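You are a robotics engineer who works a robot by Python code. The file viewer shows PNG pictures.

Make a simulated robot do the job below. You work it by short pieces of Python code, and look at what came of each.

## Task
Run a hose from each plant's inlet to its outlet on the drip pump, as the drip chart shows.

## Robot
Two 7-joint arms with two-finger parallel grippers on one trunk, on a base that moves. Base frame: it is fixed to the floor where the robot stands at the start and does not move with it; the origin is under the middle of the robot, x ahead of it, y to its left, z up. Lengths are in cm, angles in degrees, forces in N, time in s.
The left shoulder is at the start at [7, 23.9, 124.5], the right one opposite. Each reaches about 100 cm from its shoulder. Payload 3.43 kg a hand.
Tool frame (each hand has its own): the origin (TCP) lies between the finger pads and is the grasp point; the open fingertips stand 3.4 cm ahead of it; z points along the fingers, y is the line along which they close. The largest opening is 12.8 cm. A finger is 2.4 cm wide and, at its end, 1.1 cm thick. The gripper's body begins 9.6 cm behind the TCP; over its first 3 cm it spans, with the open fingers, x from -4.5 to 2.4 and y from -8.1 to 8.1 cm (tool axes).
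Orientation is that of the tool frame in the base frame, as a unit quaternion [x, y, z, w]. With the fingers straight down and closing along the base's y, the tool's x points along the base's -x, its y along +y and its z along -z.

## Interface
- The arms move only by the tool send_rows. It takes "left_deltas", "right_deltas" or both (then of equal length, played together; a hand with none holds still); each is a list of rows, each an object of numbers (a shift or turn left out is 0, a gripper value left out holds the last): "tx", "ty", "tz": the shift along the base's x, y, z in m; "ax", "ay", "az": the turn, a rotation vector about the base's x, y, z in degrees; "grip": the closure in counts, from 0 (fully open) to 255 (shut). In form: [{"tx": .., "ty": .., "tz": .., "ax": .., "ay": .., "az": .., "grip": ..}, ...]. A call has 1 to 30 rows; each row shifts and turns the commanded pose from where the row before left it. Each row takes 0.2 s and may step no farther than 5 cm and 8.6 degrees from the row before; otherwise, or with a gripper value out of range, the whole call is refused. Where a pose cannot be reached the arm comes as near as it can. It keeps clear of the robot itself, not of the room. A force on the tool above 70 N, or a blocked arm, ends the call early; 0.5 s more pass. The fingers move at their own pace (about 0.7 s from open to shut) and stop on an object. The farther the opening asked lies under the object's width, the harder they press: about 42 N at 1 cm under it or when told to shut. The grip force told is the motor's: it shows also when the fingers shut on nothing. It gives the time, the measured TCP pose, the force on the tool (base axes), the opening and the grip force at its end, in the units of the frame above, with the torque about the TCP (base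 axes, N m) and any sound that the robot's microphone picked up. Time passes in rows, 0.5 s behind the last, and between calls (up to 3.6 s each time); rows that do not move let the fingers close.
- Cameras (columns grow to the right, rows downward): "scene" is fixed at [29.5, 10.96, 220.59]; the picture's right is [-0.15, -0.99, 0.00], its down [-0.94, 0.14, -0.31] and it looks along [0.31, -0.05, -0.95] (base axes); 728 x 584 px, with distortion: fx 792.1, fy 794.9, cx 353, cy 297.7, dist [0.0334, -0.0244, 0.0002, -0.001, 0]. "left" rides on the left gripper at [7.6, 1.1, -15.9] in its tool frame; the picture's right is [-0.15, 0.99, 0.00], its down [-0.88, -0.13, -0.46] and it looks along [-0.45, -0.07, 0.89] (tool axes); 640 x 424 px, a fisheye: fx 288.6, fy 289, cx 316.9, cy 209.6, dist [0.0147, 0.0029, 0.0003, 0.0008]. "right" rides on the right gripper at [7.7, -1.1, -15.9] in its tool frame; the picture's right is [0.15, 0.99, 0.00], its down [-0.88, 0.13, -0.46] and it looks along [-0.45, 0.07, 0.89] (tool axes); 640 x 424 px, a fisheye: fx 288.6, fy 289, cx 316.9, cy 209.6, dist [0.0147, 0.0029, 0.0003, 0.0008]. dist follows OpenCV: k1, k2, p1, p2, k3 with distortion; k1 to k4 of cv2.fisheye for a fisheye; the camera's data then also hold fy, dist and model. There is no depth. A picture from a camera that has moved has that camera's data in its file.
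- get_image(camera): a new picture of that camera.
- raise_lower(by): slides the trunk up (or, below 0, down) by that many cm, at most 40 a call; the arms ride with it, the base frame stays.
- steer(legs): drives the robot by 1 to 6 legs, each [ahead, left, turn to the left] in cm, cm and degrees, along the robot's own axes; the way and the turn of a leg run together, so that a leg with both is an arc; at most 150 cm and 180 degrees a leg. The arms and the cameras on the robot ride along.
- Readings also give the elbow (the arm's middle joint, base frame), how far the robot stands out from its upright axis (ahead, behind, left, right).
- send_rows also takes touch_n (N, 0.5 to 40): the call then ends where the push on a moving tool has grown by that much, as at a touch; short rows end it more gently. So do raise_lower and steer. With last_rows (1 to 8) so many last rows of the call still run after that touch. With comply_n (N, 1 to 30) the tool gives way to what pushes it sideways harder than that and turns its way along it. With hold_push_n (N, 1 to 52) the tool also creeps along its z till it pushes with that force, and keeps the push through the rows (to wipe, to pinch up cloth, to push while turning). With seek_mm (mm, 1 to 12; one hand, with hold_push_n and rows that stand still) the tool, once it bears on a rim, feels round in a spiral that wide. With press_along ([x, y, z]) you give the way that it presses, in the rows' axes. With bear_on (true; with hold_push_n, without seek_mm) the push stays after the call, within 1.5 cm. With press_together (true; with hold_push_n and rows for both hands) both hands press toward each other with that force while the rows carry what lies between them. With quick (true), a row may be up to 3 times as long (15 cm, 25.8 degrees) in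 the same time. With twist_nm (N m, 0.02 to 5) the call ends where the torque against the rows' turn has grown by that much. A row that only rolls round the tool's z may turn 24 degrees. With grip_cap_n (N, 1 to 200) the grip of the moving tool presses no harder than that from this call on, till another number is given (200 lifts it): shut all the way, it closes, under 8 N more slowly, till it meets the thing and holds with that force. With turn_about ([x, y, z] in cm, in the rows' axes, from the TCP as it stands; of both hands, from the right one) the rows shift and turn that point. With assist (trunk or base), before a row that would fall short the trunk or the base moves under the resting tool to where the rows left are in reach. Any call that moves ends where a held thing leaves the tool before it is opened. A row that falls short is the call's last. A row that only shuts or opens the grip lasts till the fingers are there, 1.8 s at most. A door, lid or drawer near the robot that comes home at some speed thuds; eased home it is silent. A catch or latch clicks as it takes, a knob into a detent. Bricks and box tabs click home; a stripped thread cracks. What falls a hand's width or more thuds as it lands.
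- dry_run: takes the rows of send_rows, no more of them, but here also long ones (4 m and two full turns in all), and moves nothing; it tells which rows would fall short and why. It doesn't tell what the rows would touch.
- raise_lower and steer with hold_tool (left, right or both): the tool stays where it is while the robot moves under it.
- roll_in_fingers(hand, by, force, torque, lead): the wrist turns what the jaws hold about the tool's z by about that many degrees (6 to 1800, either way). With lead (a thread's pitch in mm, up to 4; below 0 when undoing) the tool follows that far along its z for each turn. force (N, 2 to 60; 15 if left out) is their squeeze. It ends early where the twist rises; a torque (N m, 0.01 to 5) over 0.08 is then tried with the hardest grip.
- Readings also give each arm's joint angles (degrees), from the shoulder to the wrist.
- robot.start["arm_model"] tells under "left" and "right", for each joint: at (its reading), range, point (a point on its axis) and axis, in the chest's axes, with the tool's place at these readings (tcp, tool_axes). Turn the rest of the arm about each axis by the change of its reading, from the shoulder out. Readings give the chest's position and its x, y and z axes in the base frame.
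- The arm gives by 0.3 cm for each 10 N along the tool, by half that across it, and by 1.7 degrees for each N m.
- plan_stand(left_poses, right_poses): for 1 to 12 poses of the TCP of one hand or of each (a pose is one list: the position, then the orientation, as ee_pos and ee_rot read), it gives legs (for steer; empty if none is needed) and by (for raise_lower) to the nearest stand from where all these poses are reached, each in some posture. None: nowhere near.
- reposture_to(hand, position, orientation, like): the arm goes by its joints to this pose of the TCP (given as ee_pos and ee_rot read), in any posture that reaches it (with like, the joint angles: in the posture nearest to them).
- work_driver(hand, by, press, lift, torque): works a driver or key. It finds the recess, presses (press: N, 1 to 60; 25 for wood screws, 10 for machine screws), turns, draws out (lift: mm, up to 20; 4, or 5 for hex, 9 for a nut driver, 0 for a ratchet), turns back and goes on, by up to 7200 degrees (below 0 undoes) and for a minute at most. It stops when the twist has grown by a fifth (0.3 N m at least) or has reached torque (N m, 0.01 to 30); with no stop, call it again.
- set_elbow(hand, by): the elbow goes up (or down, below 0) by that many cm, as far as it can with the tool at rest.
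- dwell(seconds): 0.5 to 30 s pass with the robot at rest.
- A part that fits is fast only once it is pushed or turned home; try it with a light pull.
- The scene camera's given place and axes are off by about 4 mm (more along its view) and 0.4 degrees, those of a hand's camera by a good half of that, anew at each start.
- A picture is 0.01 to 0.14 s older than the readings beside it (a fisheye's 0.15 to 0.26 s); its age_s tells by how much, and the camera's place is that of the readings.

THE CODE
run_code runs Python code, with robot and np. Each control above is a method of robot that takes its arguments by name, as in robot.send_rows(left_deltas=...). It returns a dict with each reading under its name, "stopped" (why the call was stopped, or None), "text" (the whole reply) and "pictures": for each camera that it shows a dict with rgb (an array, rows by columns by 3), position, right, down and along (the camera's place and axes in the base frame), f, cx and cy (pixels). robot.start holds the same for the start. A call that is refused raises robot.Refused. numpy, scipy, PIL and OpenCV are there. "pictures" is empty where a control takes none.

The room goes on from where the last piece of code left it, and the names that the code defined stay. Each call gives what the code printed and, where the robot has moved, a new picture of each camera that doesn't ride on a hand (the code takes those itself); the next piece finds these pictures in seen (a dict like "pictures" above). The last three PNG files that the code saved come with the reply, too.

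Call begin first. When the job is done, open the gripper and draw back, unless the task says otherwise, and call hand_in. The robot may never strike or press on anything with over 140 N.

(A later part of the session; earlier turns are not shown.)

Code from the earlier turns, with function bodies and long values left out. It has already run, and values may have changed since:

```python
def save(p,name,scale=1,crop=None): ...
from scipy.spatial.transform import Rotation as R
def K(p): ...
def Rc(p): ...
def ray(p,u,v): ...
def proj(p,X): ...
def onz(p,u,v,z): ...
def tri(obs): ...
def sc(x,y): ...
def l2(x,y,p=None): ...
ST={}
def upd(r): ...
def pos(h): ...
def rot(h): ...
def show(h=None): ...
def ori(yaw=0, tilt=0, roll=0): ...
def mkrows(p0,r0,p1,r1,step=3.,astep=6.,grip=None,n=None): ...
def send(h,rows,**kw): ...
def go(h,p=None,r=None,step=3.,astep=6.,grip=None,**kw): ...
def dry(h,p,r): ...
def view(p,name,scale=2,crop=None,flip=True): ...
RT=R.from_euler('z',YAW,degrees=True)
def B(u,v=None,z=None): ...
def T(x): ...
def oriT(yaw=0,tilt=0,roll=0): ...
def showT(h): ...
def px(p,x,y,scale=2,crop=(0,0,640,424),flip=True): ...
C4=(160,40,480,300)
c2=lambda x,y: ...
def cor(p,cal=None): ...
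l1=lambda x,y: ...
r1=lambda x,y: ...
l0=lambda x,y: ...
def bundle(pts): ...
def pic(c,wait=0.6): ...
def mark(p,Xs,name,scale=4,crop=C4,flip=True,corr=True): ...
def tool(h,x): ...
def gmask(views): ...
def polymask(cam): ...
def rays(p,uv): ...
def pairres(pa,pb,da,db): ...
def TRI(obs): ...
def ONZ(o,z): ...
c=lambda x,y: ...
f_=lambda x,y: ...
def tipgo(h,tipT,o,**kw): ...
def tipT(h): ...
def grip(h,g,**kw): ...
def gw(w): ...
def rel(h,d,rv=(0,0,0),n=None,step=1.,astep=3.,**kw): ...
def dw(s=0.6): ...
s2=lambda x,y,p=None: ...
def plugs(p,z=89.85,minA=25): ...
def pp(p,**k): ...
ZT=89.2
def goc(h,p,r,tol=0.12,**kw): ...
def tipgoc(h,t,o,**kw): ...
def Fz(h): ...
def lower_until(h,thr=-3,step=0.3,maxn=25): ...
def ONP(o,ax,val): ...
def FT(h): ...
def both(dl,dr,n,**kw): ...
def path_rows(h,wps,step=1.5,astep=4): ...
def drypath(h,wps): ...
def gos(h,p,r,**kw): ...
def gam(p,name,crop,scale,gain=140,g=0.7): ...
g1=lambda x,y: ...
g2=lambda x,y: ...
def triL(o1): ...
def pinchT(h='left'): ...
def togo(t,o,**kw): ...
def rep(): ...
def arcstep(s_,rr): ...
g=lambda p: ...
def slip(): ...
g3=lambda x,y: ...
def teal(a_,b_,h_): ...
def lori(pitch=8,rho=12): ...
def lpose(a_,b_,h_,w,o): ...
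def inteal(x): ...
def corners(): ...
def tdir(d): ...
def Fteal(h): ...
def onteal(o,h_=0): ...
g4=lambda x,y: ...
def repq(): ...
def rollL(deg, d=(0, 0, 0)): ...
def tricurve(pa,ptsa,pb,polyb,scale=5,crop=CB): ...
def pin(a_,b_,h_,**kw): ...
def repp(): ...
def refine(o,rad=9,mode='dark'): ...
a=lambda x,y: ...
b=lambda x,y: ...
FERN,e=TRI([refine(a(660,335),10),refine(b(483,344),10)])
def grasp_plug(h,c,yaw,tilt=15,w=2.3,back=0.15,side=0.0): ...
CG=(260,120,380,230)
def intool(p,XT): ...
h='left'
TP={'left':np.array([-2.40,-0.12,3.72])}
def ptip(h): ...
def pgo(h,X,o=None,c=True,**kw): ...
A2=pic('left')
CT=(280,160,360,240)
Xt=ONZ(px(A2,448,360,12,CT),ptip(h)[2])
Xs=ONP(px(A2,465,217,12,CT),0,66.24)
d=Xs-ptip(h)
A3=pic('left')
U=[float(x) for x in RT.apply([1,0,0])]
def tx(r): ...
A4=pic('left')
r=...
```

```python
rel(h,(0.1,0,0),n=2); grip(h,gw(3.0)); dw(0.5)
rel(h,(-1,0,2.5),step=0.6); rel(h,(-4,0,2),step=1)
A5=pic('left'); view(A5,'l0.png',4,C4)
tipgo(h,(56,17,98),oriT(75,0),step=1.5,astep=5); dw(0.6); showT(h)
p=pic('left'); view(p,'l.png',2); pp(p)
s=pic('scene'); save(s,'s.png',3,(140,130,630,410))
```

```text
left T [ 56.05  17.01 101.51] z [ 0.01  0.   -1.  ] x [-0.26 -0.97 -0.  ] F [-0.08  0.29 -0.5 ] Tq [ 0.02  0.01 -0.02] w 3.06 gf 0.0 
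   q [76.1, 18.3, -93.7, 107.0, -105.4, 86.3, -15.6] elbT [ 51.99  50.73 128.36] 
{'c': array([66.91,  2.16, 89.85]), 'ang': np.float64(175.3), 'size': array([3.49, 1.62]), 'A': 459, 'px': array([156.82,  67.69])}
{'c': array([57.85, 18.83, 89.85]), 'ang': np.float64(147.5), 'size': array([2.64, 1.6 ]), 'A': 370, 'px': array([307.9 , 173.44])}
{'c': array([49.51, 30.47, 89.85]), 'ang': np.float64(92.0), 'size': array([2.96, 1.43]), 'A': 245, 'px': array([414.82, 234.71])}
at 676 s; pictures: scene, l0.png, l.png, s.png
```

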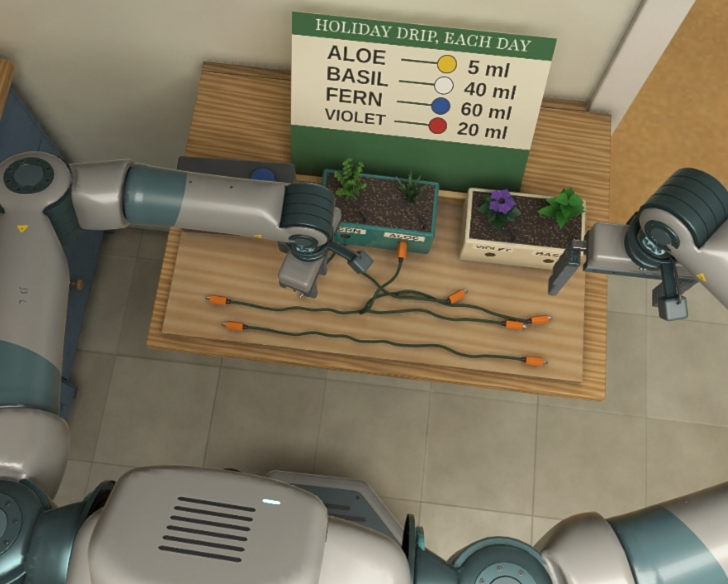

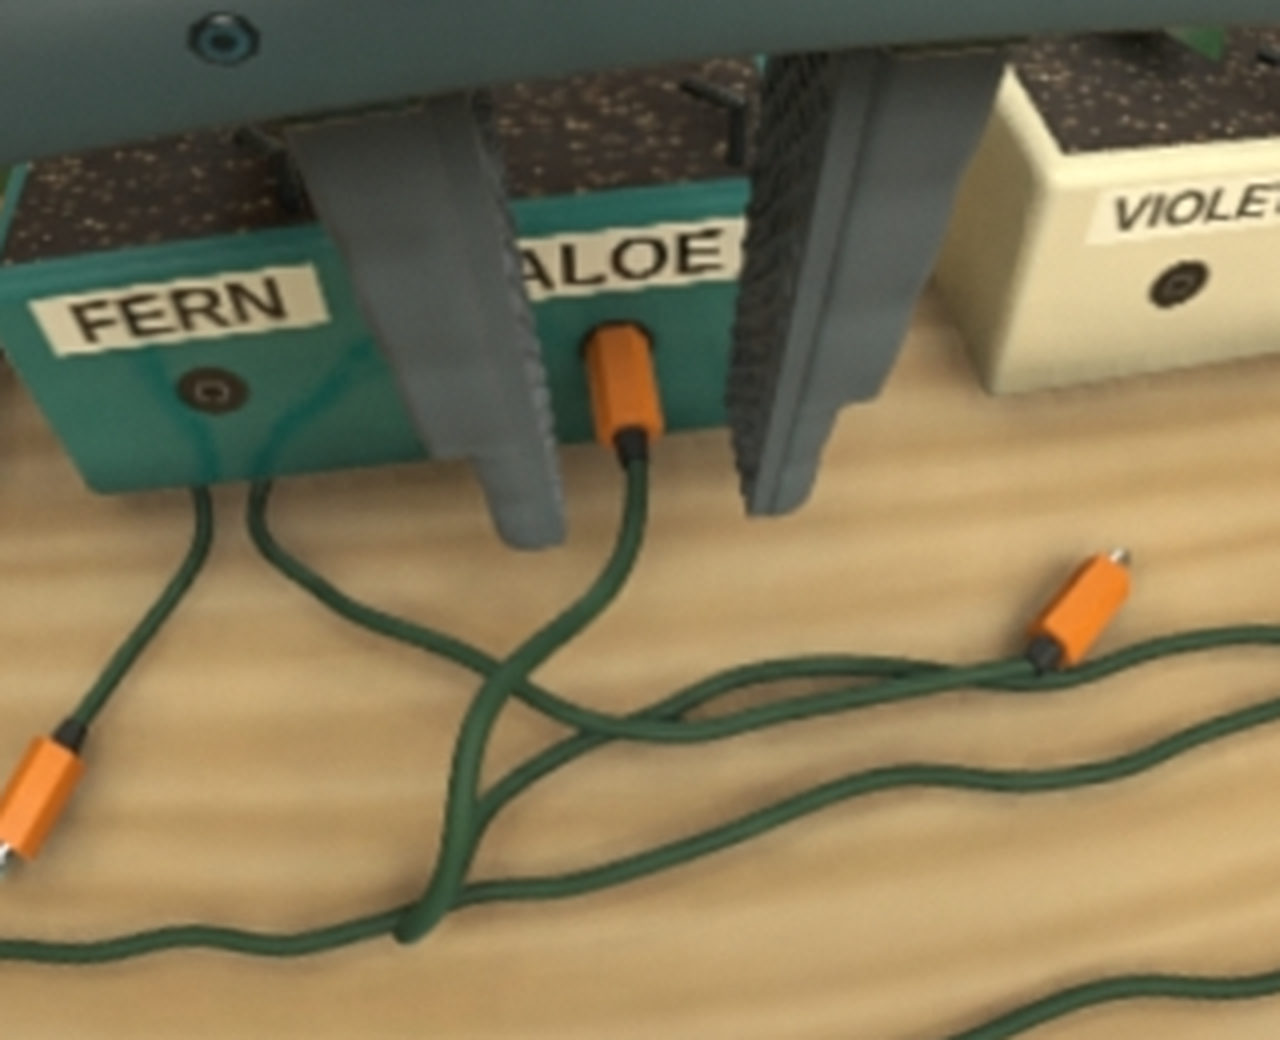

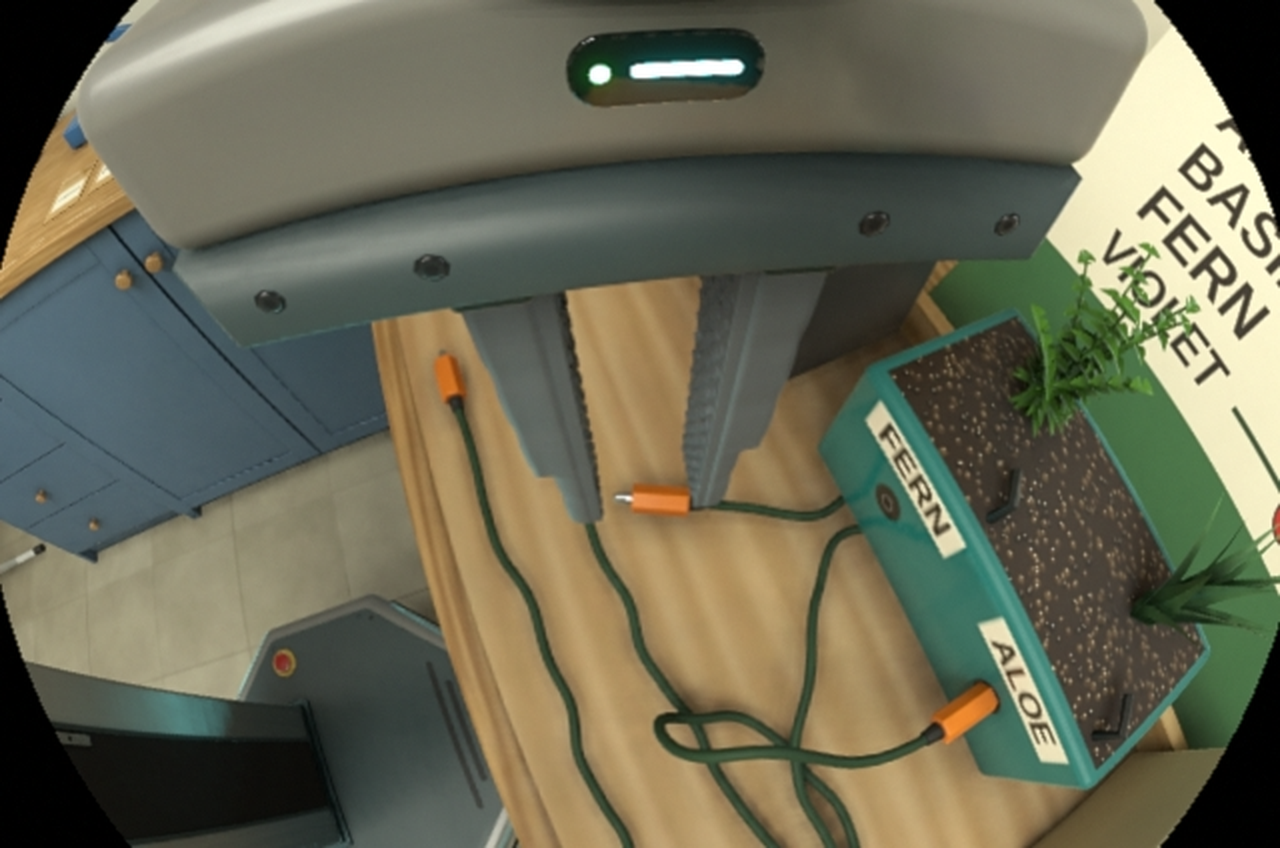

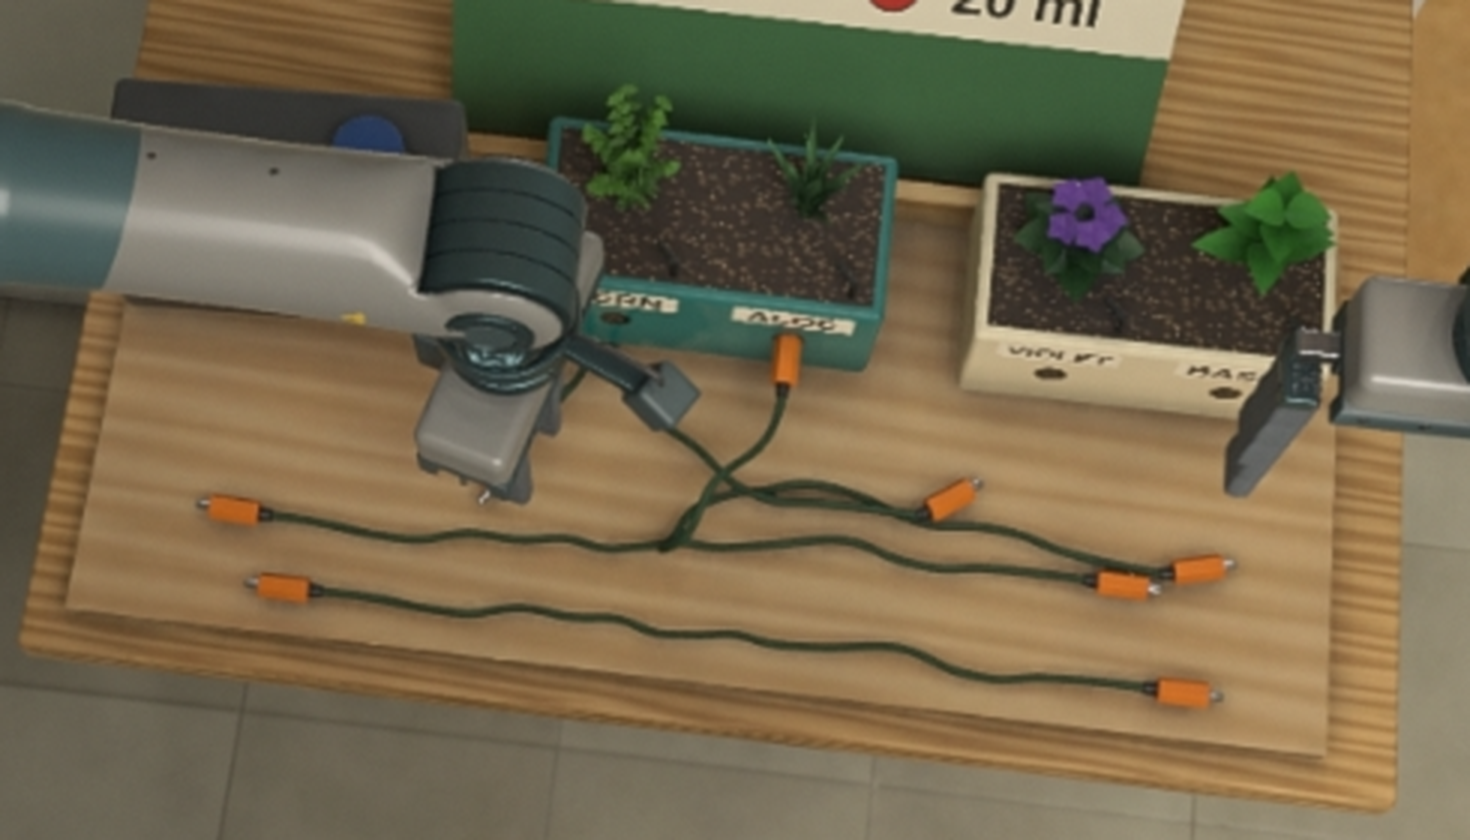

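```python
c=np.array([57.8,18.85]); yaw=127; o=oriT(yaw,15)
print(drypath(h,[((c[0],c[1],95),o),((c[0],c[1],89.7),o)]))
tipgo(h,(c[0],c[1],95.5),o,step=1.5,astep=4,grip=gw(3.6)); dw(0.6)
print(T(tool(h,[7.6,1.1,-15.9])))
p=pic('left'); view(p,'l.png',2); pp(p)
```

```text
every row is in reach
[ 64.44   8.3  112.15]
{'c': array([57.78, 19.01, 89.85]), 'ang': np.float64(149.6), 'size': array([2.68, 1.31]), 'A': 290, 'px': array([314.77, 146.5 ])}
{'c': array([49.69, 30.45, 89.85]), 'ang': np.float64(93.5), 'size': array([2.89, 1.49]), 'A': 199, 'px': array([328.01, 250.81])}
{'c': array([53.47, 33.04, 89.85]), 'ang': np.float64(91.9), 'size': array([1.35, 0.45]), 'A': 25, 'px': array([289.8, 254.2])}
at 680 s; pictures: scene, l.png
```

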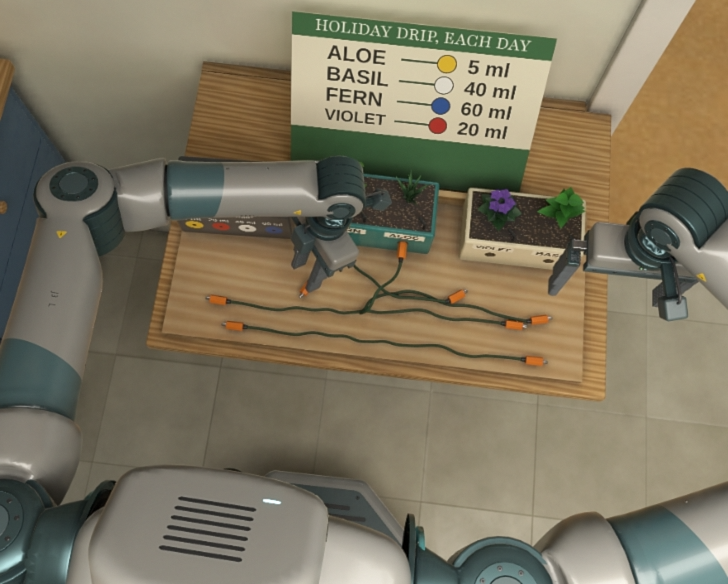

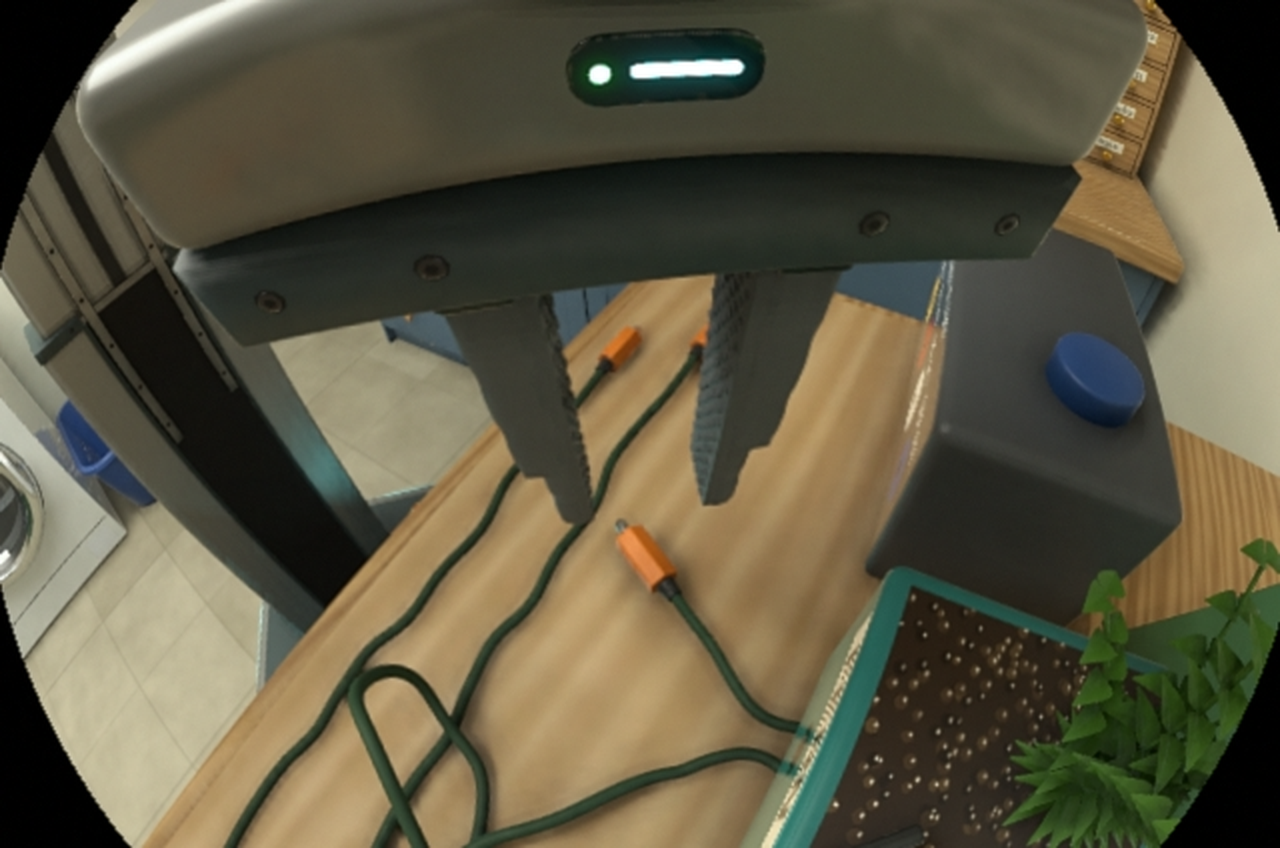

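```python
c=np.array([57.85,18.9]); d=np.array([np.cos(np.radians(yaw)),np.sin(np.radians(yaw))]); t=c-0.2*d; zt=ZT+0.13+1.2*np.sin(np.radians(15))
tipgo(h,(t[0],t[1],zt+1.6),o,step=0.5,touch_n=3); dw(0.5); print(tipT(h))
rel(h,np.array([t[0],t[1],zt])-tipT(h),step=0.35,touch_n=3); dw(0.5); print(tipT(h),FT(h))
if not ST['stopped'] and tipT(h)[2]<zt+0.25:
    for w in (3.0,2.5,2.0,1.6): grip(h,gw(w))
    grip(h,255); dw(0.5)
showT(h)
LG=pic('left'); view(LG,'l.png',10,CG)
```

```text
[57.99 18.89 91.28]
[57.87 18.65 89.65] [ 0.66 -0.55  0.3 ]
left T [58.38 17.96 92.98] z [-0.16  0.21 -0.97] x [ 0.58 -0.77 -0.26] F [ 1.87 -0.02  0.7 ] Tq [-0.03 -0.06  0.01] w 1.19 gf 42.3 
   q [69.3, 10.4, -95.4, 85.3, -103.9, 93.2, 23.9] elbT [ 51.49  44.67 123.22]
at 695 s; pictures: scene, l.png
```

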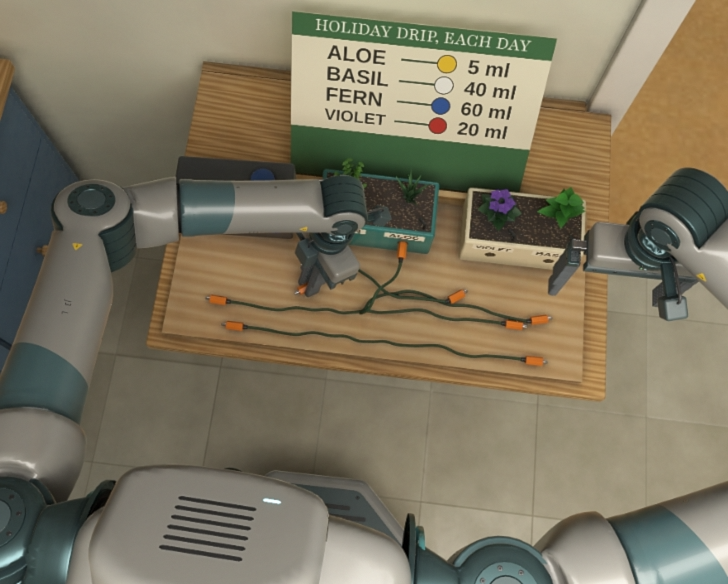

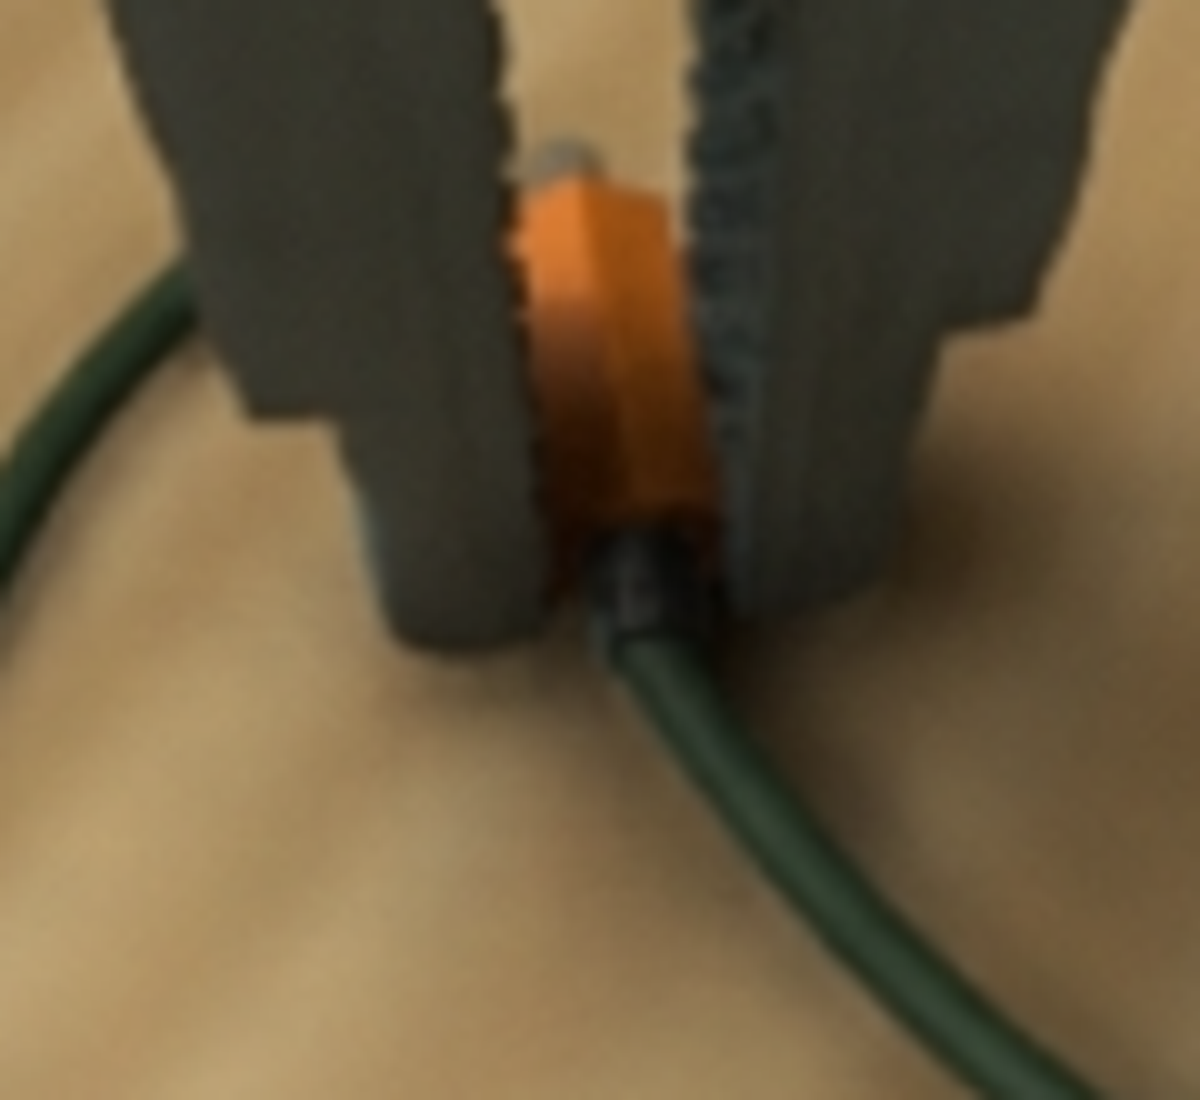

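```python
Xt=ONZ(px(LG,568,170,10,CG),89.9); TP[h]=intool(LG,Xt); print(TP[h])
gx,gy,gz=np.meshgrid(np.linspace(-4.5,2.4,6),np.linspace(-8.1,8.1,17),np.linspace(-9.6,-17,5)); BODY=np.c_[gx.ravel(),gy.ravel(),gz.ravel()]
def hand_pts(h,t,o):
    cam=np.array([7.6,1.1 if h=='left' else -1.1,-15.9]); cs=np.array([[a,b,c_] for a in(-2,2) for b in(-2,2) for c_ in(-3.5,0.3)])+cam
    P=B(*t)-o.apply([0,0,3.4]); return T(P+o.apply(np.r_[BODY,cs]))
def cyl_clear(X,c,r,top):
    dr=np.maximum(np.hypot(X[:,0]-c[0],X[:,1]-c[1])-r,0); dz=np.maximum(X[:,2]-top,0); return np.hypot(dr,dz).min()
def lean(o,deg): return R.from_rotvec(RT.apply([0,-deg,0]),degrees=True)*o
print(RT.inv().apply(lean(oriT(0,0),20).apply([0,0,1])))
wps=[((59.5,17.5,91.3),lean(oriT(112,15),8)),((61,16,92.3),lean(oriT(85,15),20)),((62,14.8,93),lean(oriT(55,15),20)),((62.4,13.8,93.4),lean(oriT(25,15),14)),((62.6,13.2,93.6),oriT(0,15))]
def chk(h,wps,obs,n=4,ex=None):
    t0,o0=tipT(h),rot(h)
    for t1,o1 in wps:
        t1=np.array(t1,float)
        for k in range(1,n+1):
            t=t0+(t1-t0)*k/n; o=R.from_rotvec((o1*o0.inv()).as_rotvec()*k/n)*o0
            X=hand_pts(h,t,o); P=B(*t)-o.apply([0,0,3.4])
            print(t,[round(cyl_clear(X,*c),1) for c in obs], 'tip',T(P+o.apply(TP[h])), '' if ex is None else round(np.linalg.norm(T(P+o.apply(TP[h]+4.6*np.array([.966,0,-.259])))-ex),1))
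        t0,o0=t1,o1
chk(h,wps,[((71.9,13.2),3.5,108.5),((71.9,3.2),3.5,104)],2,np.array([66.3,14.5,89.5]))
print(drypath(h,wps))
```

```text
[-2.53 -0.08  3.87]
[ 0.34  0.   -0.94]
[58.67 18.08 90.5 ] [np.float64(1.2), np.float64(4.6)] tip [57.48 20.35 90.63] 6.9
[59.5 17.5 91.3] [np.float64(1.3), np.float64(6.4)] tip [58.6  19.91 91.38] 6.5
[60.25 16.75 91.8 ] [np.float64(2.5), np.float64(7.4)] tip [59.91 19.29 91.96] 6.3
[61.  16.  92.3] [np.float64(4.4), np.float64(7.0)] tip [61.22 18.54 92.6 ] 6.2
[61.5  15.4  92.65] [np.float64(4.1), np.float64(6.8)] tip [62.33 17.78 93.17] 6.4
[62.  14.8 93. ] [np.float64(4.6), np.float64(7.5)] tip [63.38 16.85 93.72] 6.5
[62.2 14.3 93.2] [np.float64(5.6), np.float64(7.4)] tip [64.07 15.88 93.97] 6.8
[62.4 13.8 93.4] [np.float64(7.0), np.float64(7.0)] tip [64.64 14.81 94.17] 7.0
[62.5 13.5 93.5] [np.float64(6.2), np.float64(6.4)] tip [64.98 13.97 94.  ] 7.2
[62.6 13.2 93.6] [np.float64(4.8), np.float64(6.0)] tip [65.16 13.12 93.8 ] 7.3
every row is in reach
at 695 s; pictures: scene
```

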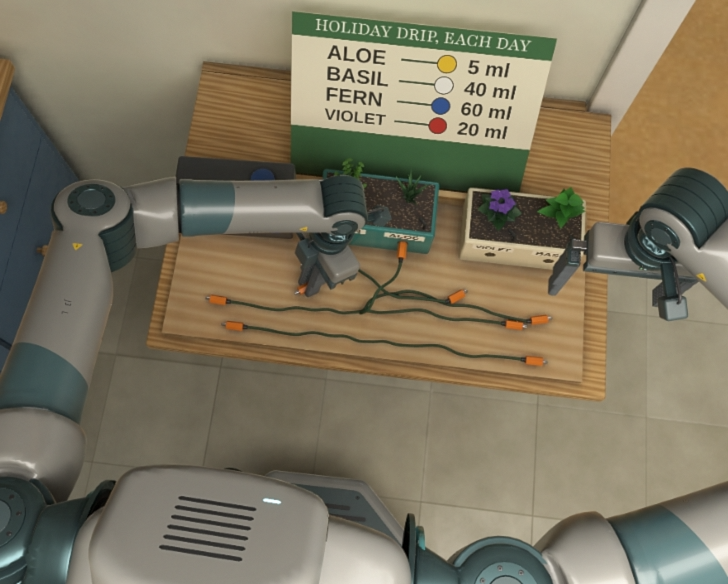

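```python
wps[0]=((59.3,17.5,91.3),lean(oriT(112,15),14))
rel(h,(0,0,0.6),n=2)
for t,o in wps:
    tipgo(h,t,o,step=0.5,astep=3); dw(0.5); print(tipT(h),FT(h),ST[h+'_width'])
    if np.linalg.norm(FT(h))>5: break
A1=pic('left'); view(A1,'l0.png',2); mark(A1,[tool(h,TP[h]),B(*FERN)],'l.png',12,CT)
```

```text
[59.42 17.43 91.45] [-0.1   0.39 -0.1 ] 1.19
[60.91 16.08 92.21] [-0.28  0.65  0.2 ] 1.19
[61.83 14.68 93.  ] [ 1.74  0.47 -0.8 ] 1.19
[62.49 13.99 93.38] [ 1.34  1.19 -0.3 ] 1.19
[62.78 13.1  93.59] [ 2.54  0.58 -1.5 ] 1.19
at 711 s; pictures: scene, l0.png, l.png
```

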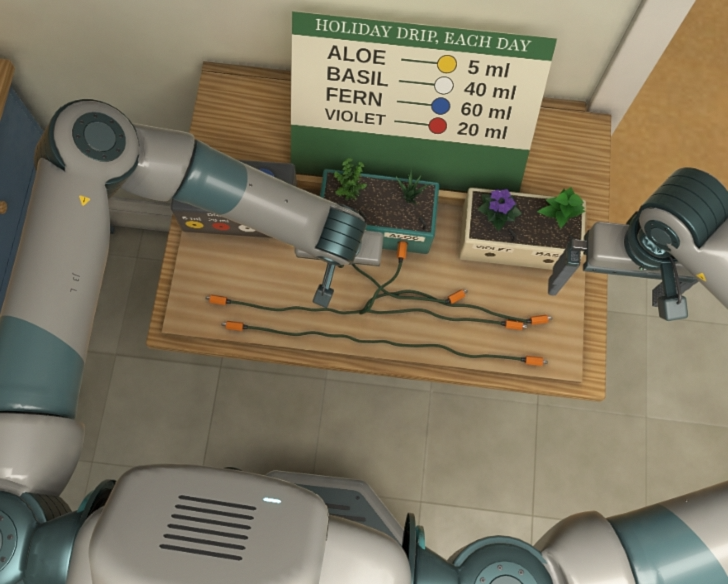

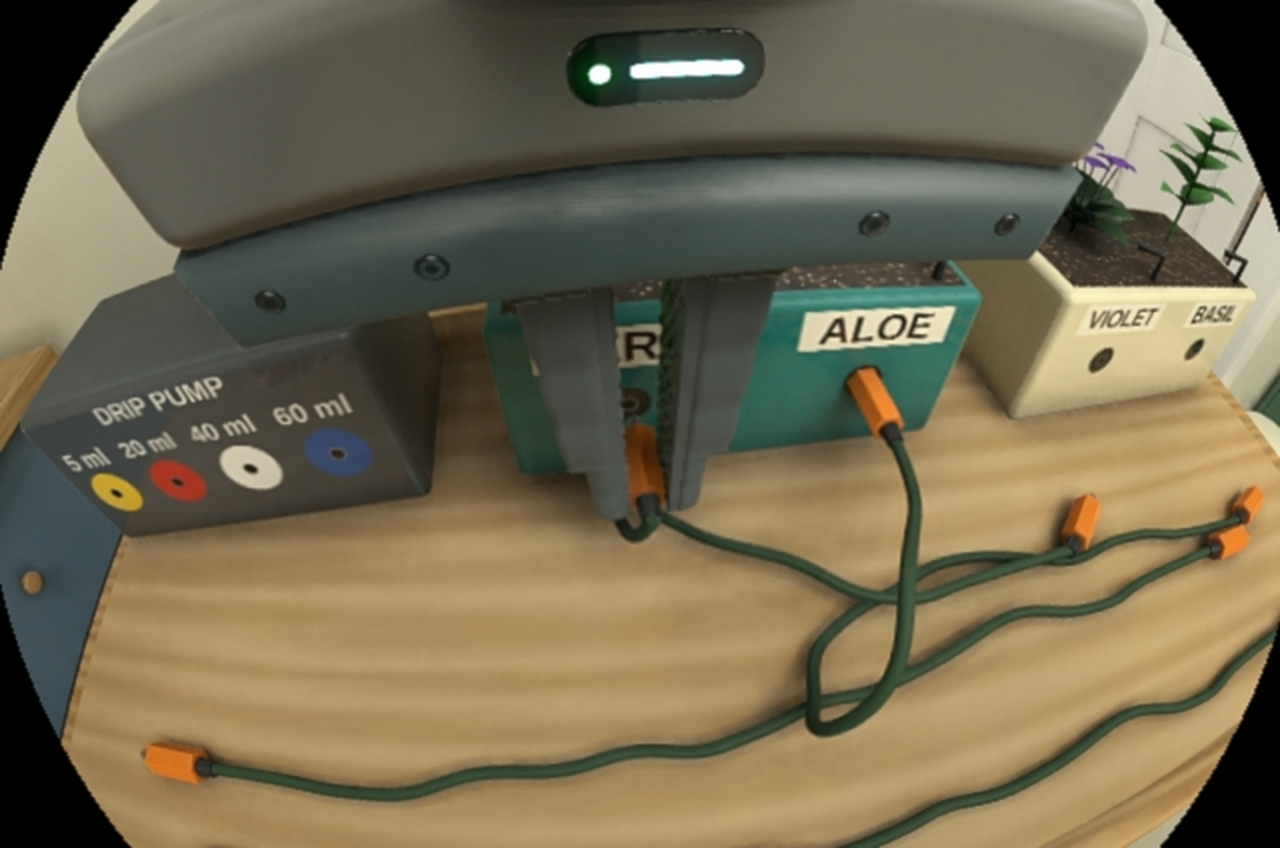

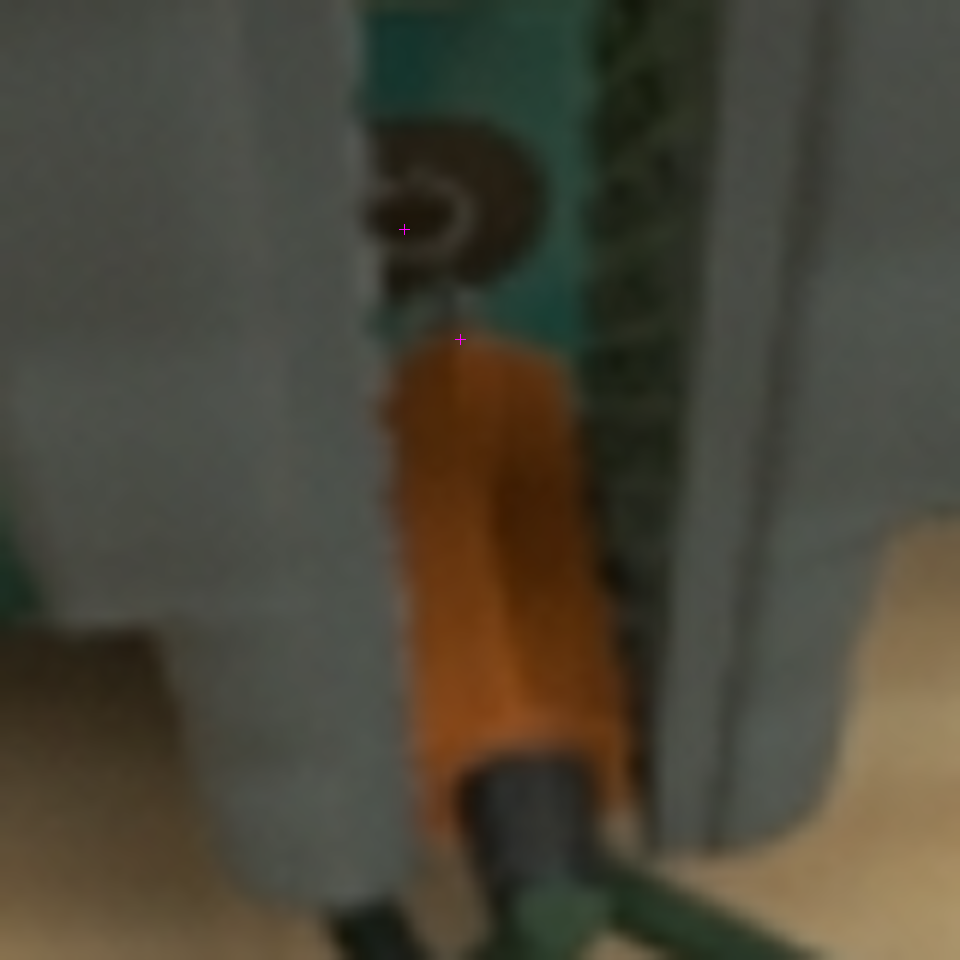

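```python
def align(h,p,tipxy,sockxy,ax,val,scale=12,crop=CT):
    Xt=ONZ(px(p,*tipxy,scale,crop),ptip(h)[2]); Xs=ONP(px(p,*sockxy,scale,crop),ax,val); d=Xs-Xt; print('tip',Xt,'sock',Xs,'d',d); return d
def heard(r): return [l for l in r['text'].split('\n') if 'heard' in l]
def seat(h,dirT,dist=1.6,push=12):
    dirT=np.array(dirT,float)
    r=rel(h,dirT*dist,step=0.15,touch_n=4); print('touch',ptip(h),heard(r))
    r=upd(robot.send_rows(**{h+'_deltas':[{}]*5},hold_push_n=push,seek_mm=3,press_along=[float(x) for x in RT.apply(dirT)])); tx(r); dw(0.5); print(ptip(h),FT(h))
d=align(h,A1,(440,320),(412,213),0,66.29)
rel(h,(0.2,d[1],d[2]),n=2); dw(0.5); print(ptip(h))
seat(h,(1,0,0))
A4=pic('left'); mark(A4,[tool(h,TP[h])],'l.png',12,CT)
```

```text
tip [65.54 13.11 93.79] sock [66.29 13.18 94.  ] d [0.75 0.07 0.22]
[65.44 13.02 93.86]
stopped: stopped in row 10 (left hand): the force on the tool changed by as much as was asked; the commanded pose now lies on the row's line, as far along as the tool got
touch [66.36 13.06 93.86] []
time_s: 718.3
the left tool went since the first touch: [1.05, -0.29, -0.11]
heard: snap
stopped in row 5 (left hand): it sank and bears again, or is held from two sides; the commanded pose is now the measured one
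[67.28 13.19 93.62] [-4.48  0.87 -1.1 ]
at 719 s; pictures: scene, l.png
```

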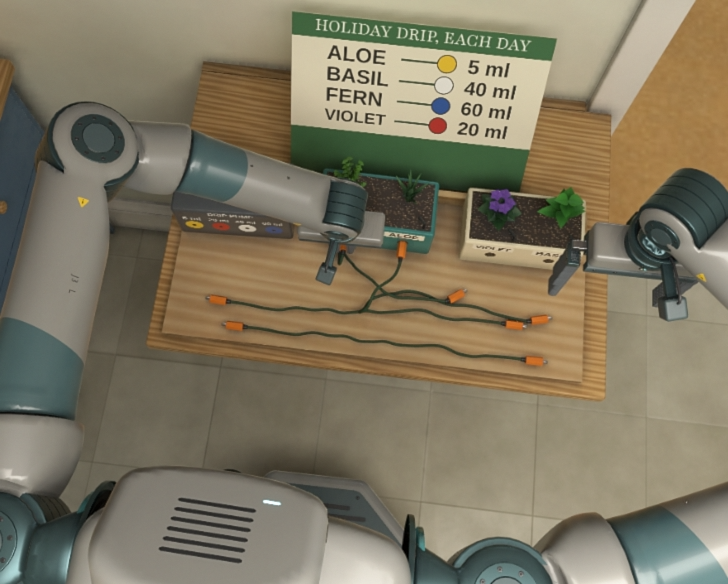

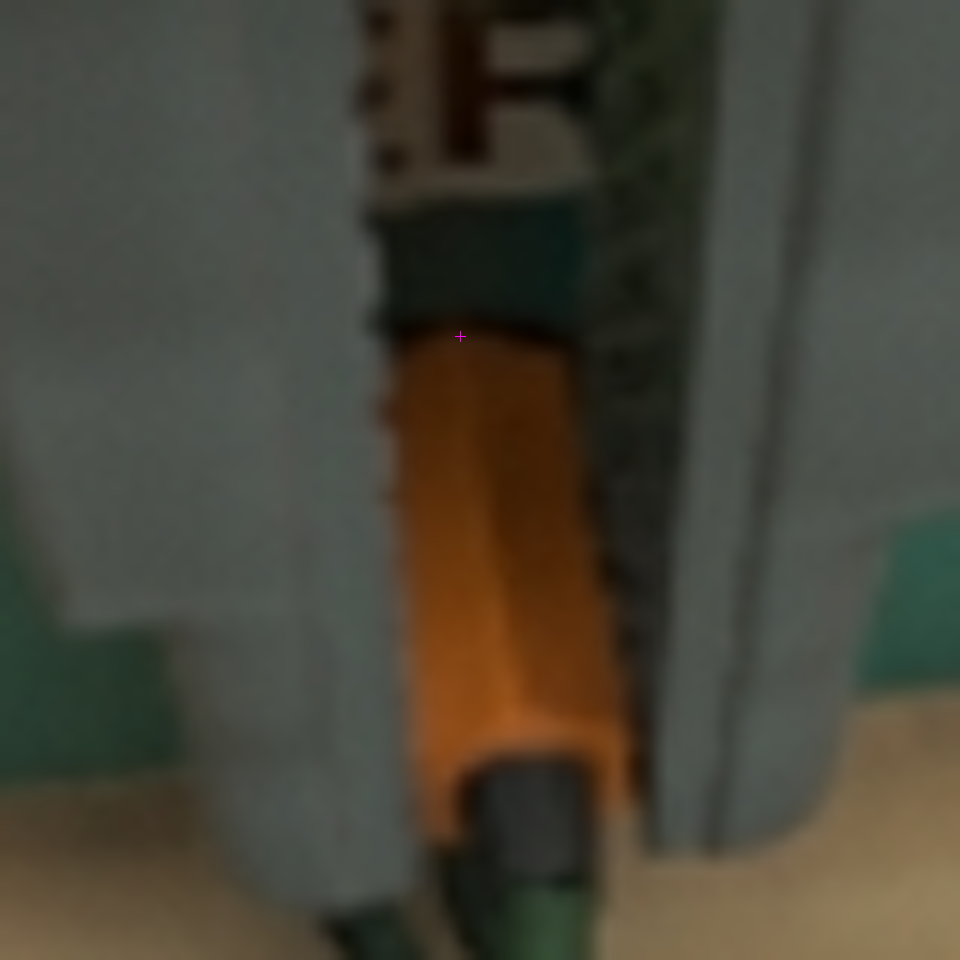

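```python
def tug(h,dirT,thr=2):
    dirT=np.array(dirT,float); p0=ptip(h)
    for i in range(5):
        r=rel(h,-0.1*dirT,n=2); dw(0.5); f=FT(h)@dirT; print('  tug moved %.2f pull %.1f'%((p0-ptip(h))@dirT,f),heard(r))
        if f>thr: break
    rel(h,0.1*dirT,n=2)
tug(h,(1,0,0))
grip(h,gw(3.0)); dw(0.5)
rel(h,(-1,0,2.5),step=0.6); rel(h,(-4,0,2),step=1)
A5=pic('left'); view(A5,'l0.png',4,C4)
tipgo(h,(52,34,103),oriT(60,0),step=2,astep=5); dw(0.6); showT(h)
p=pic('left'); view(p,'l.png',2); pp(p)
s=pic('scene'); save(s,'s.png',3,(140,130,630,410)); pp(s)
```

```text
tug moved 0.03 pull -2.6 []
  tug moved 0.15 pull -0.3 []
  tug moved 0.15 pull 3.0 []
left T [ 51.92  33.96 106.1 ] z [ 0.  0. -1.] x [-0.5  -0.87 -0.  ] F [ 0.06  0.53 -0.3 ] Tq [0.02 0.01 0.  ] w 2.97 gf 0.0 
   q [100.0, 38.7, -119.0, 126.3, -97.5, 67.2, -32.8] elbT [ 46.63  64.9  143.35] 
{'c': array([67.24, -0.1 , 89.85]), 'ang': np.float64(166.8), 'size': array([3.52, 1.71]), 'A': 204, 'px': array([66.53, 34.14])}
{'c': array([67.48, 11.02, 89.85]), 'ang': np.float64(170.6), 'size': array([3.7 , 1.56]), 'A': 250, 'px': array([107.09,  88.08])}
{'c': array([49.43, 30.23, 89.85]), 'ang': np.float64(89.6), 'size': array([2.81, 1.38]), 'A': 323, 'px': array([312.74, 100.11])}
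{'c': array([53.7 , 33.81, 89.85]), 'ang': np.float64(86.5), 'size': array([2.88, 1.43]), 'A': 309, 'px': array([302.94, 147.9 ])}
{'c': array([68.22, 35.36, 89.85]), 'ang': np.float64(75.7), 'size': array([2.88, 1.91]), 'A': 191, 'px': array([226.02, 225.27])}
{'c': array([66.59, 13.42, 89.85]), 'ang': np.float64(0.3), 'size': array([3.04, 1.31]), 'A': 118, 'px': array([343.44, 243.14])}
{'c': array([66.4 ,  3.1 , 89.85]), 'ang': np.float64(177.6), 'size': array([2.94, 1.39]), 'A': 123, 'px': array([401.4 , 250.18])}
{'c': array([59.03, -7.  , 89.85]), 'ang': np.float64(129.9), 'size': array([2.73, 1.43]), 'A': 125, 'px': array([455.51, 295.87])}
{'c': array([53.82, 33.84, 89.85]), 'ang': np.float64(86.3), 'size': array([2.77, 1.5 ]), 'A': 135, 'px': array([217.59, 299.45])}
{'c': array([ 56.42, -21.52,  89.85]), 'ang': np.float64(105.8), 'size': array([2.76, 1.45]), 'A': 131, 'px': array([538.95, 319.25])}
{'c': array([49.54, 30.26, 89.85]), 'ang': np.float64(86.8), 'size': array([2.8 , 1.45]), 'A': 136, 'px': array([234.25, 325.42])}
{'c': array([ 54.96, -17.23,  89.85]), 'ang': np.float64(90.7), 'size': array([2.71, 1.4 ]), 'A': 126, 'px': array([513.49, 324.73])}
{'c': array([ 49.1 , -20.88,  89.85]), 'ang': np.float64(90.8), 'size': array([2.7 , 1.53]), 'A': 143, 'px': array([533.55, 360.35])}
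at 733 s; pictures: scene, l0.png, l.png, s.png
```

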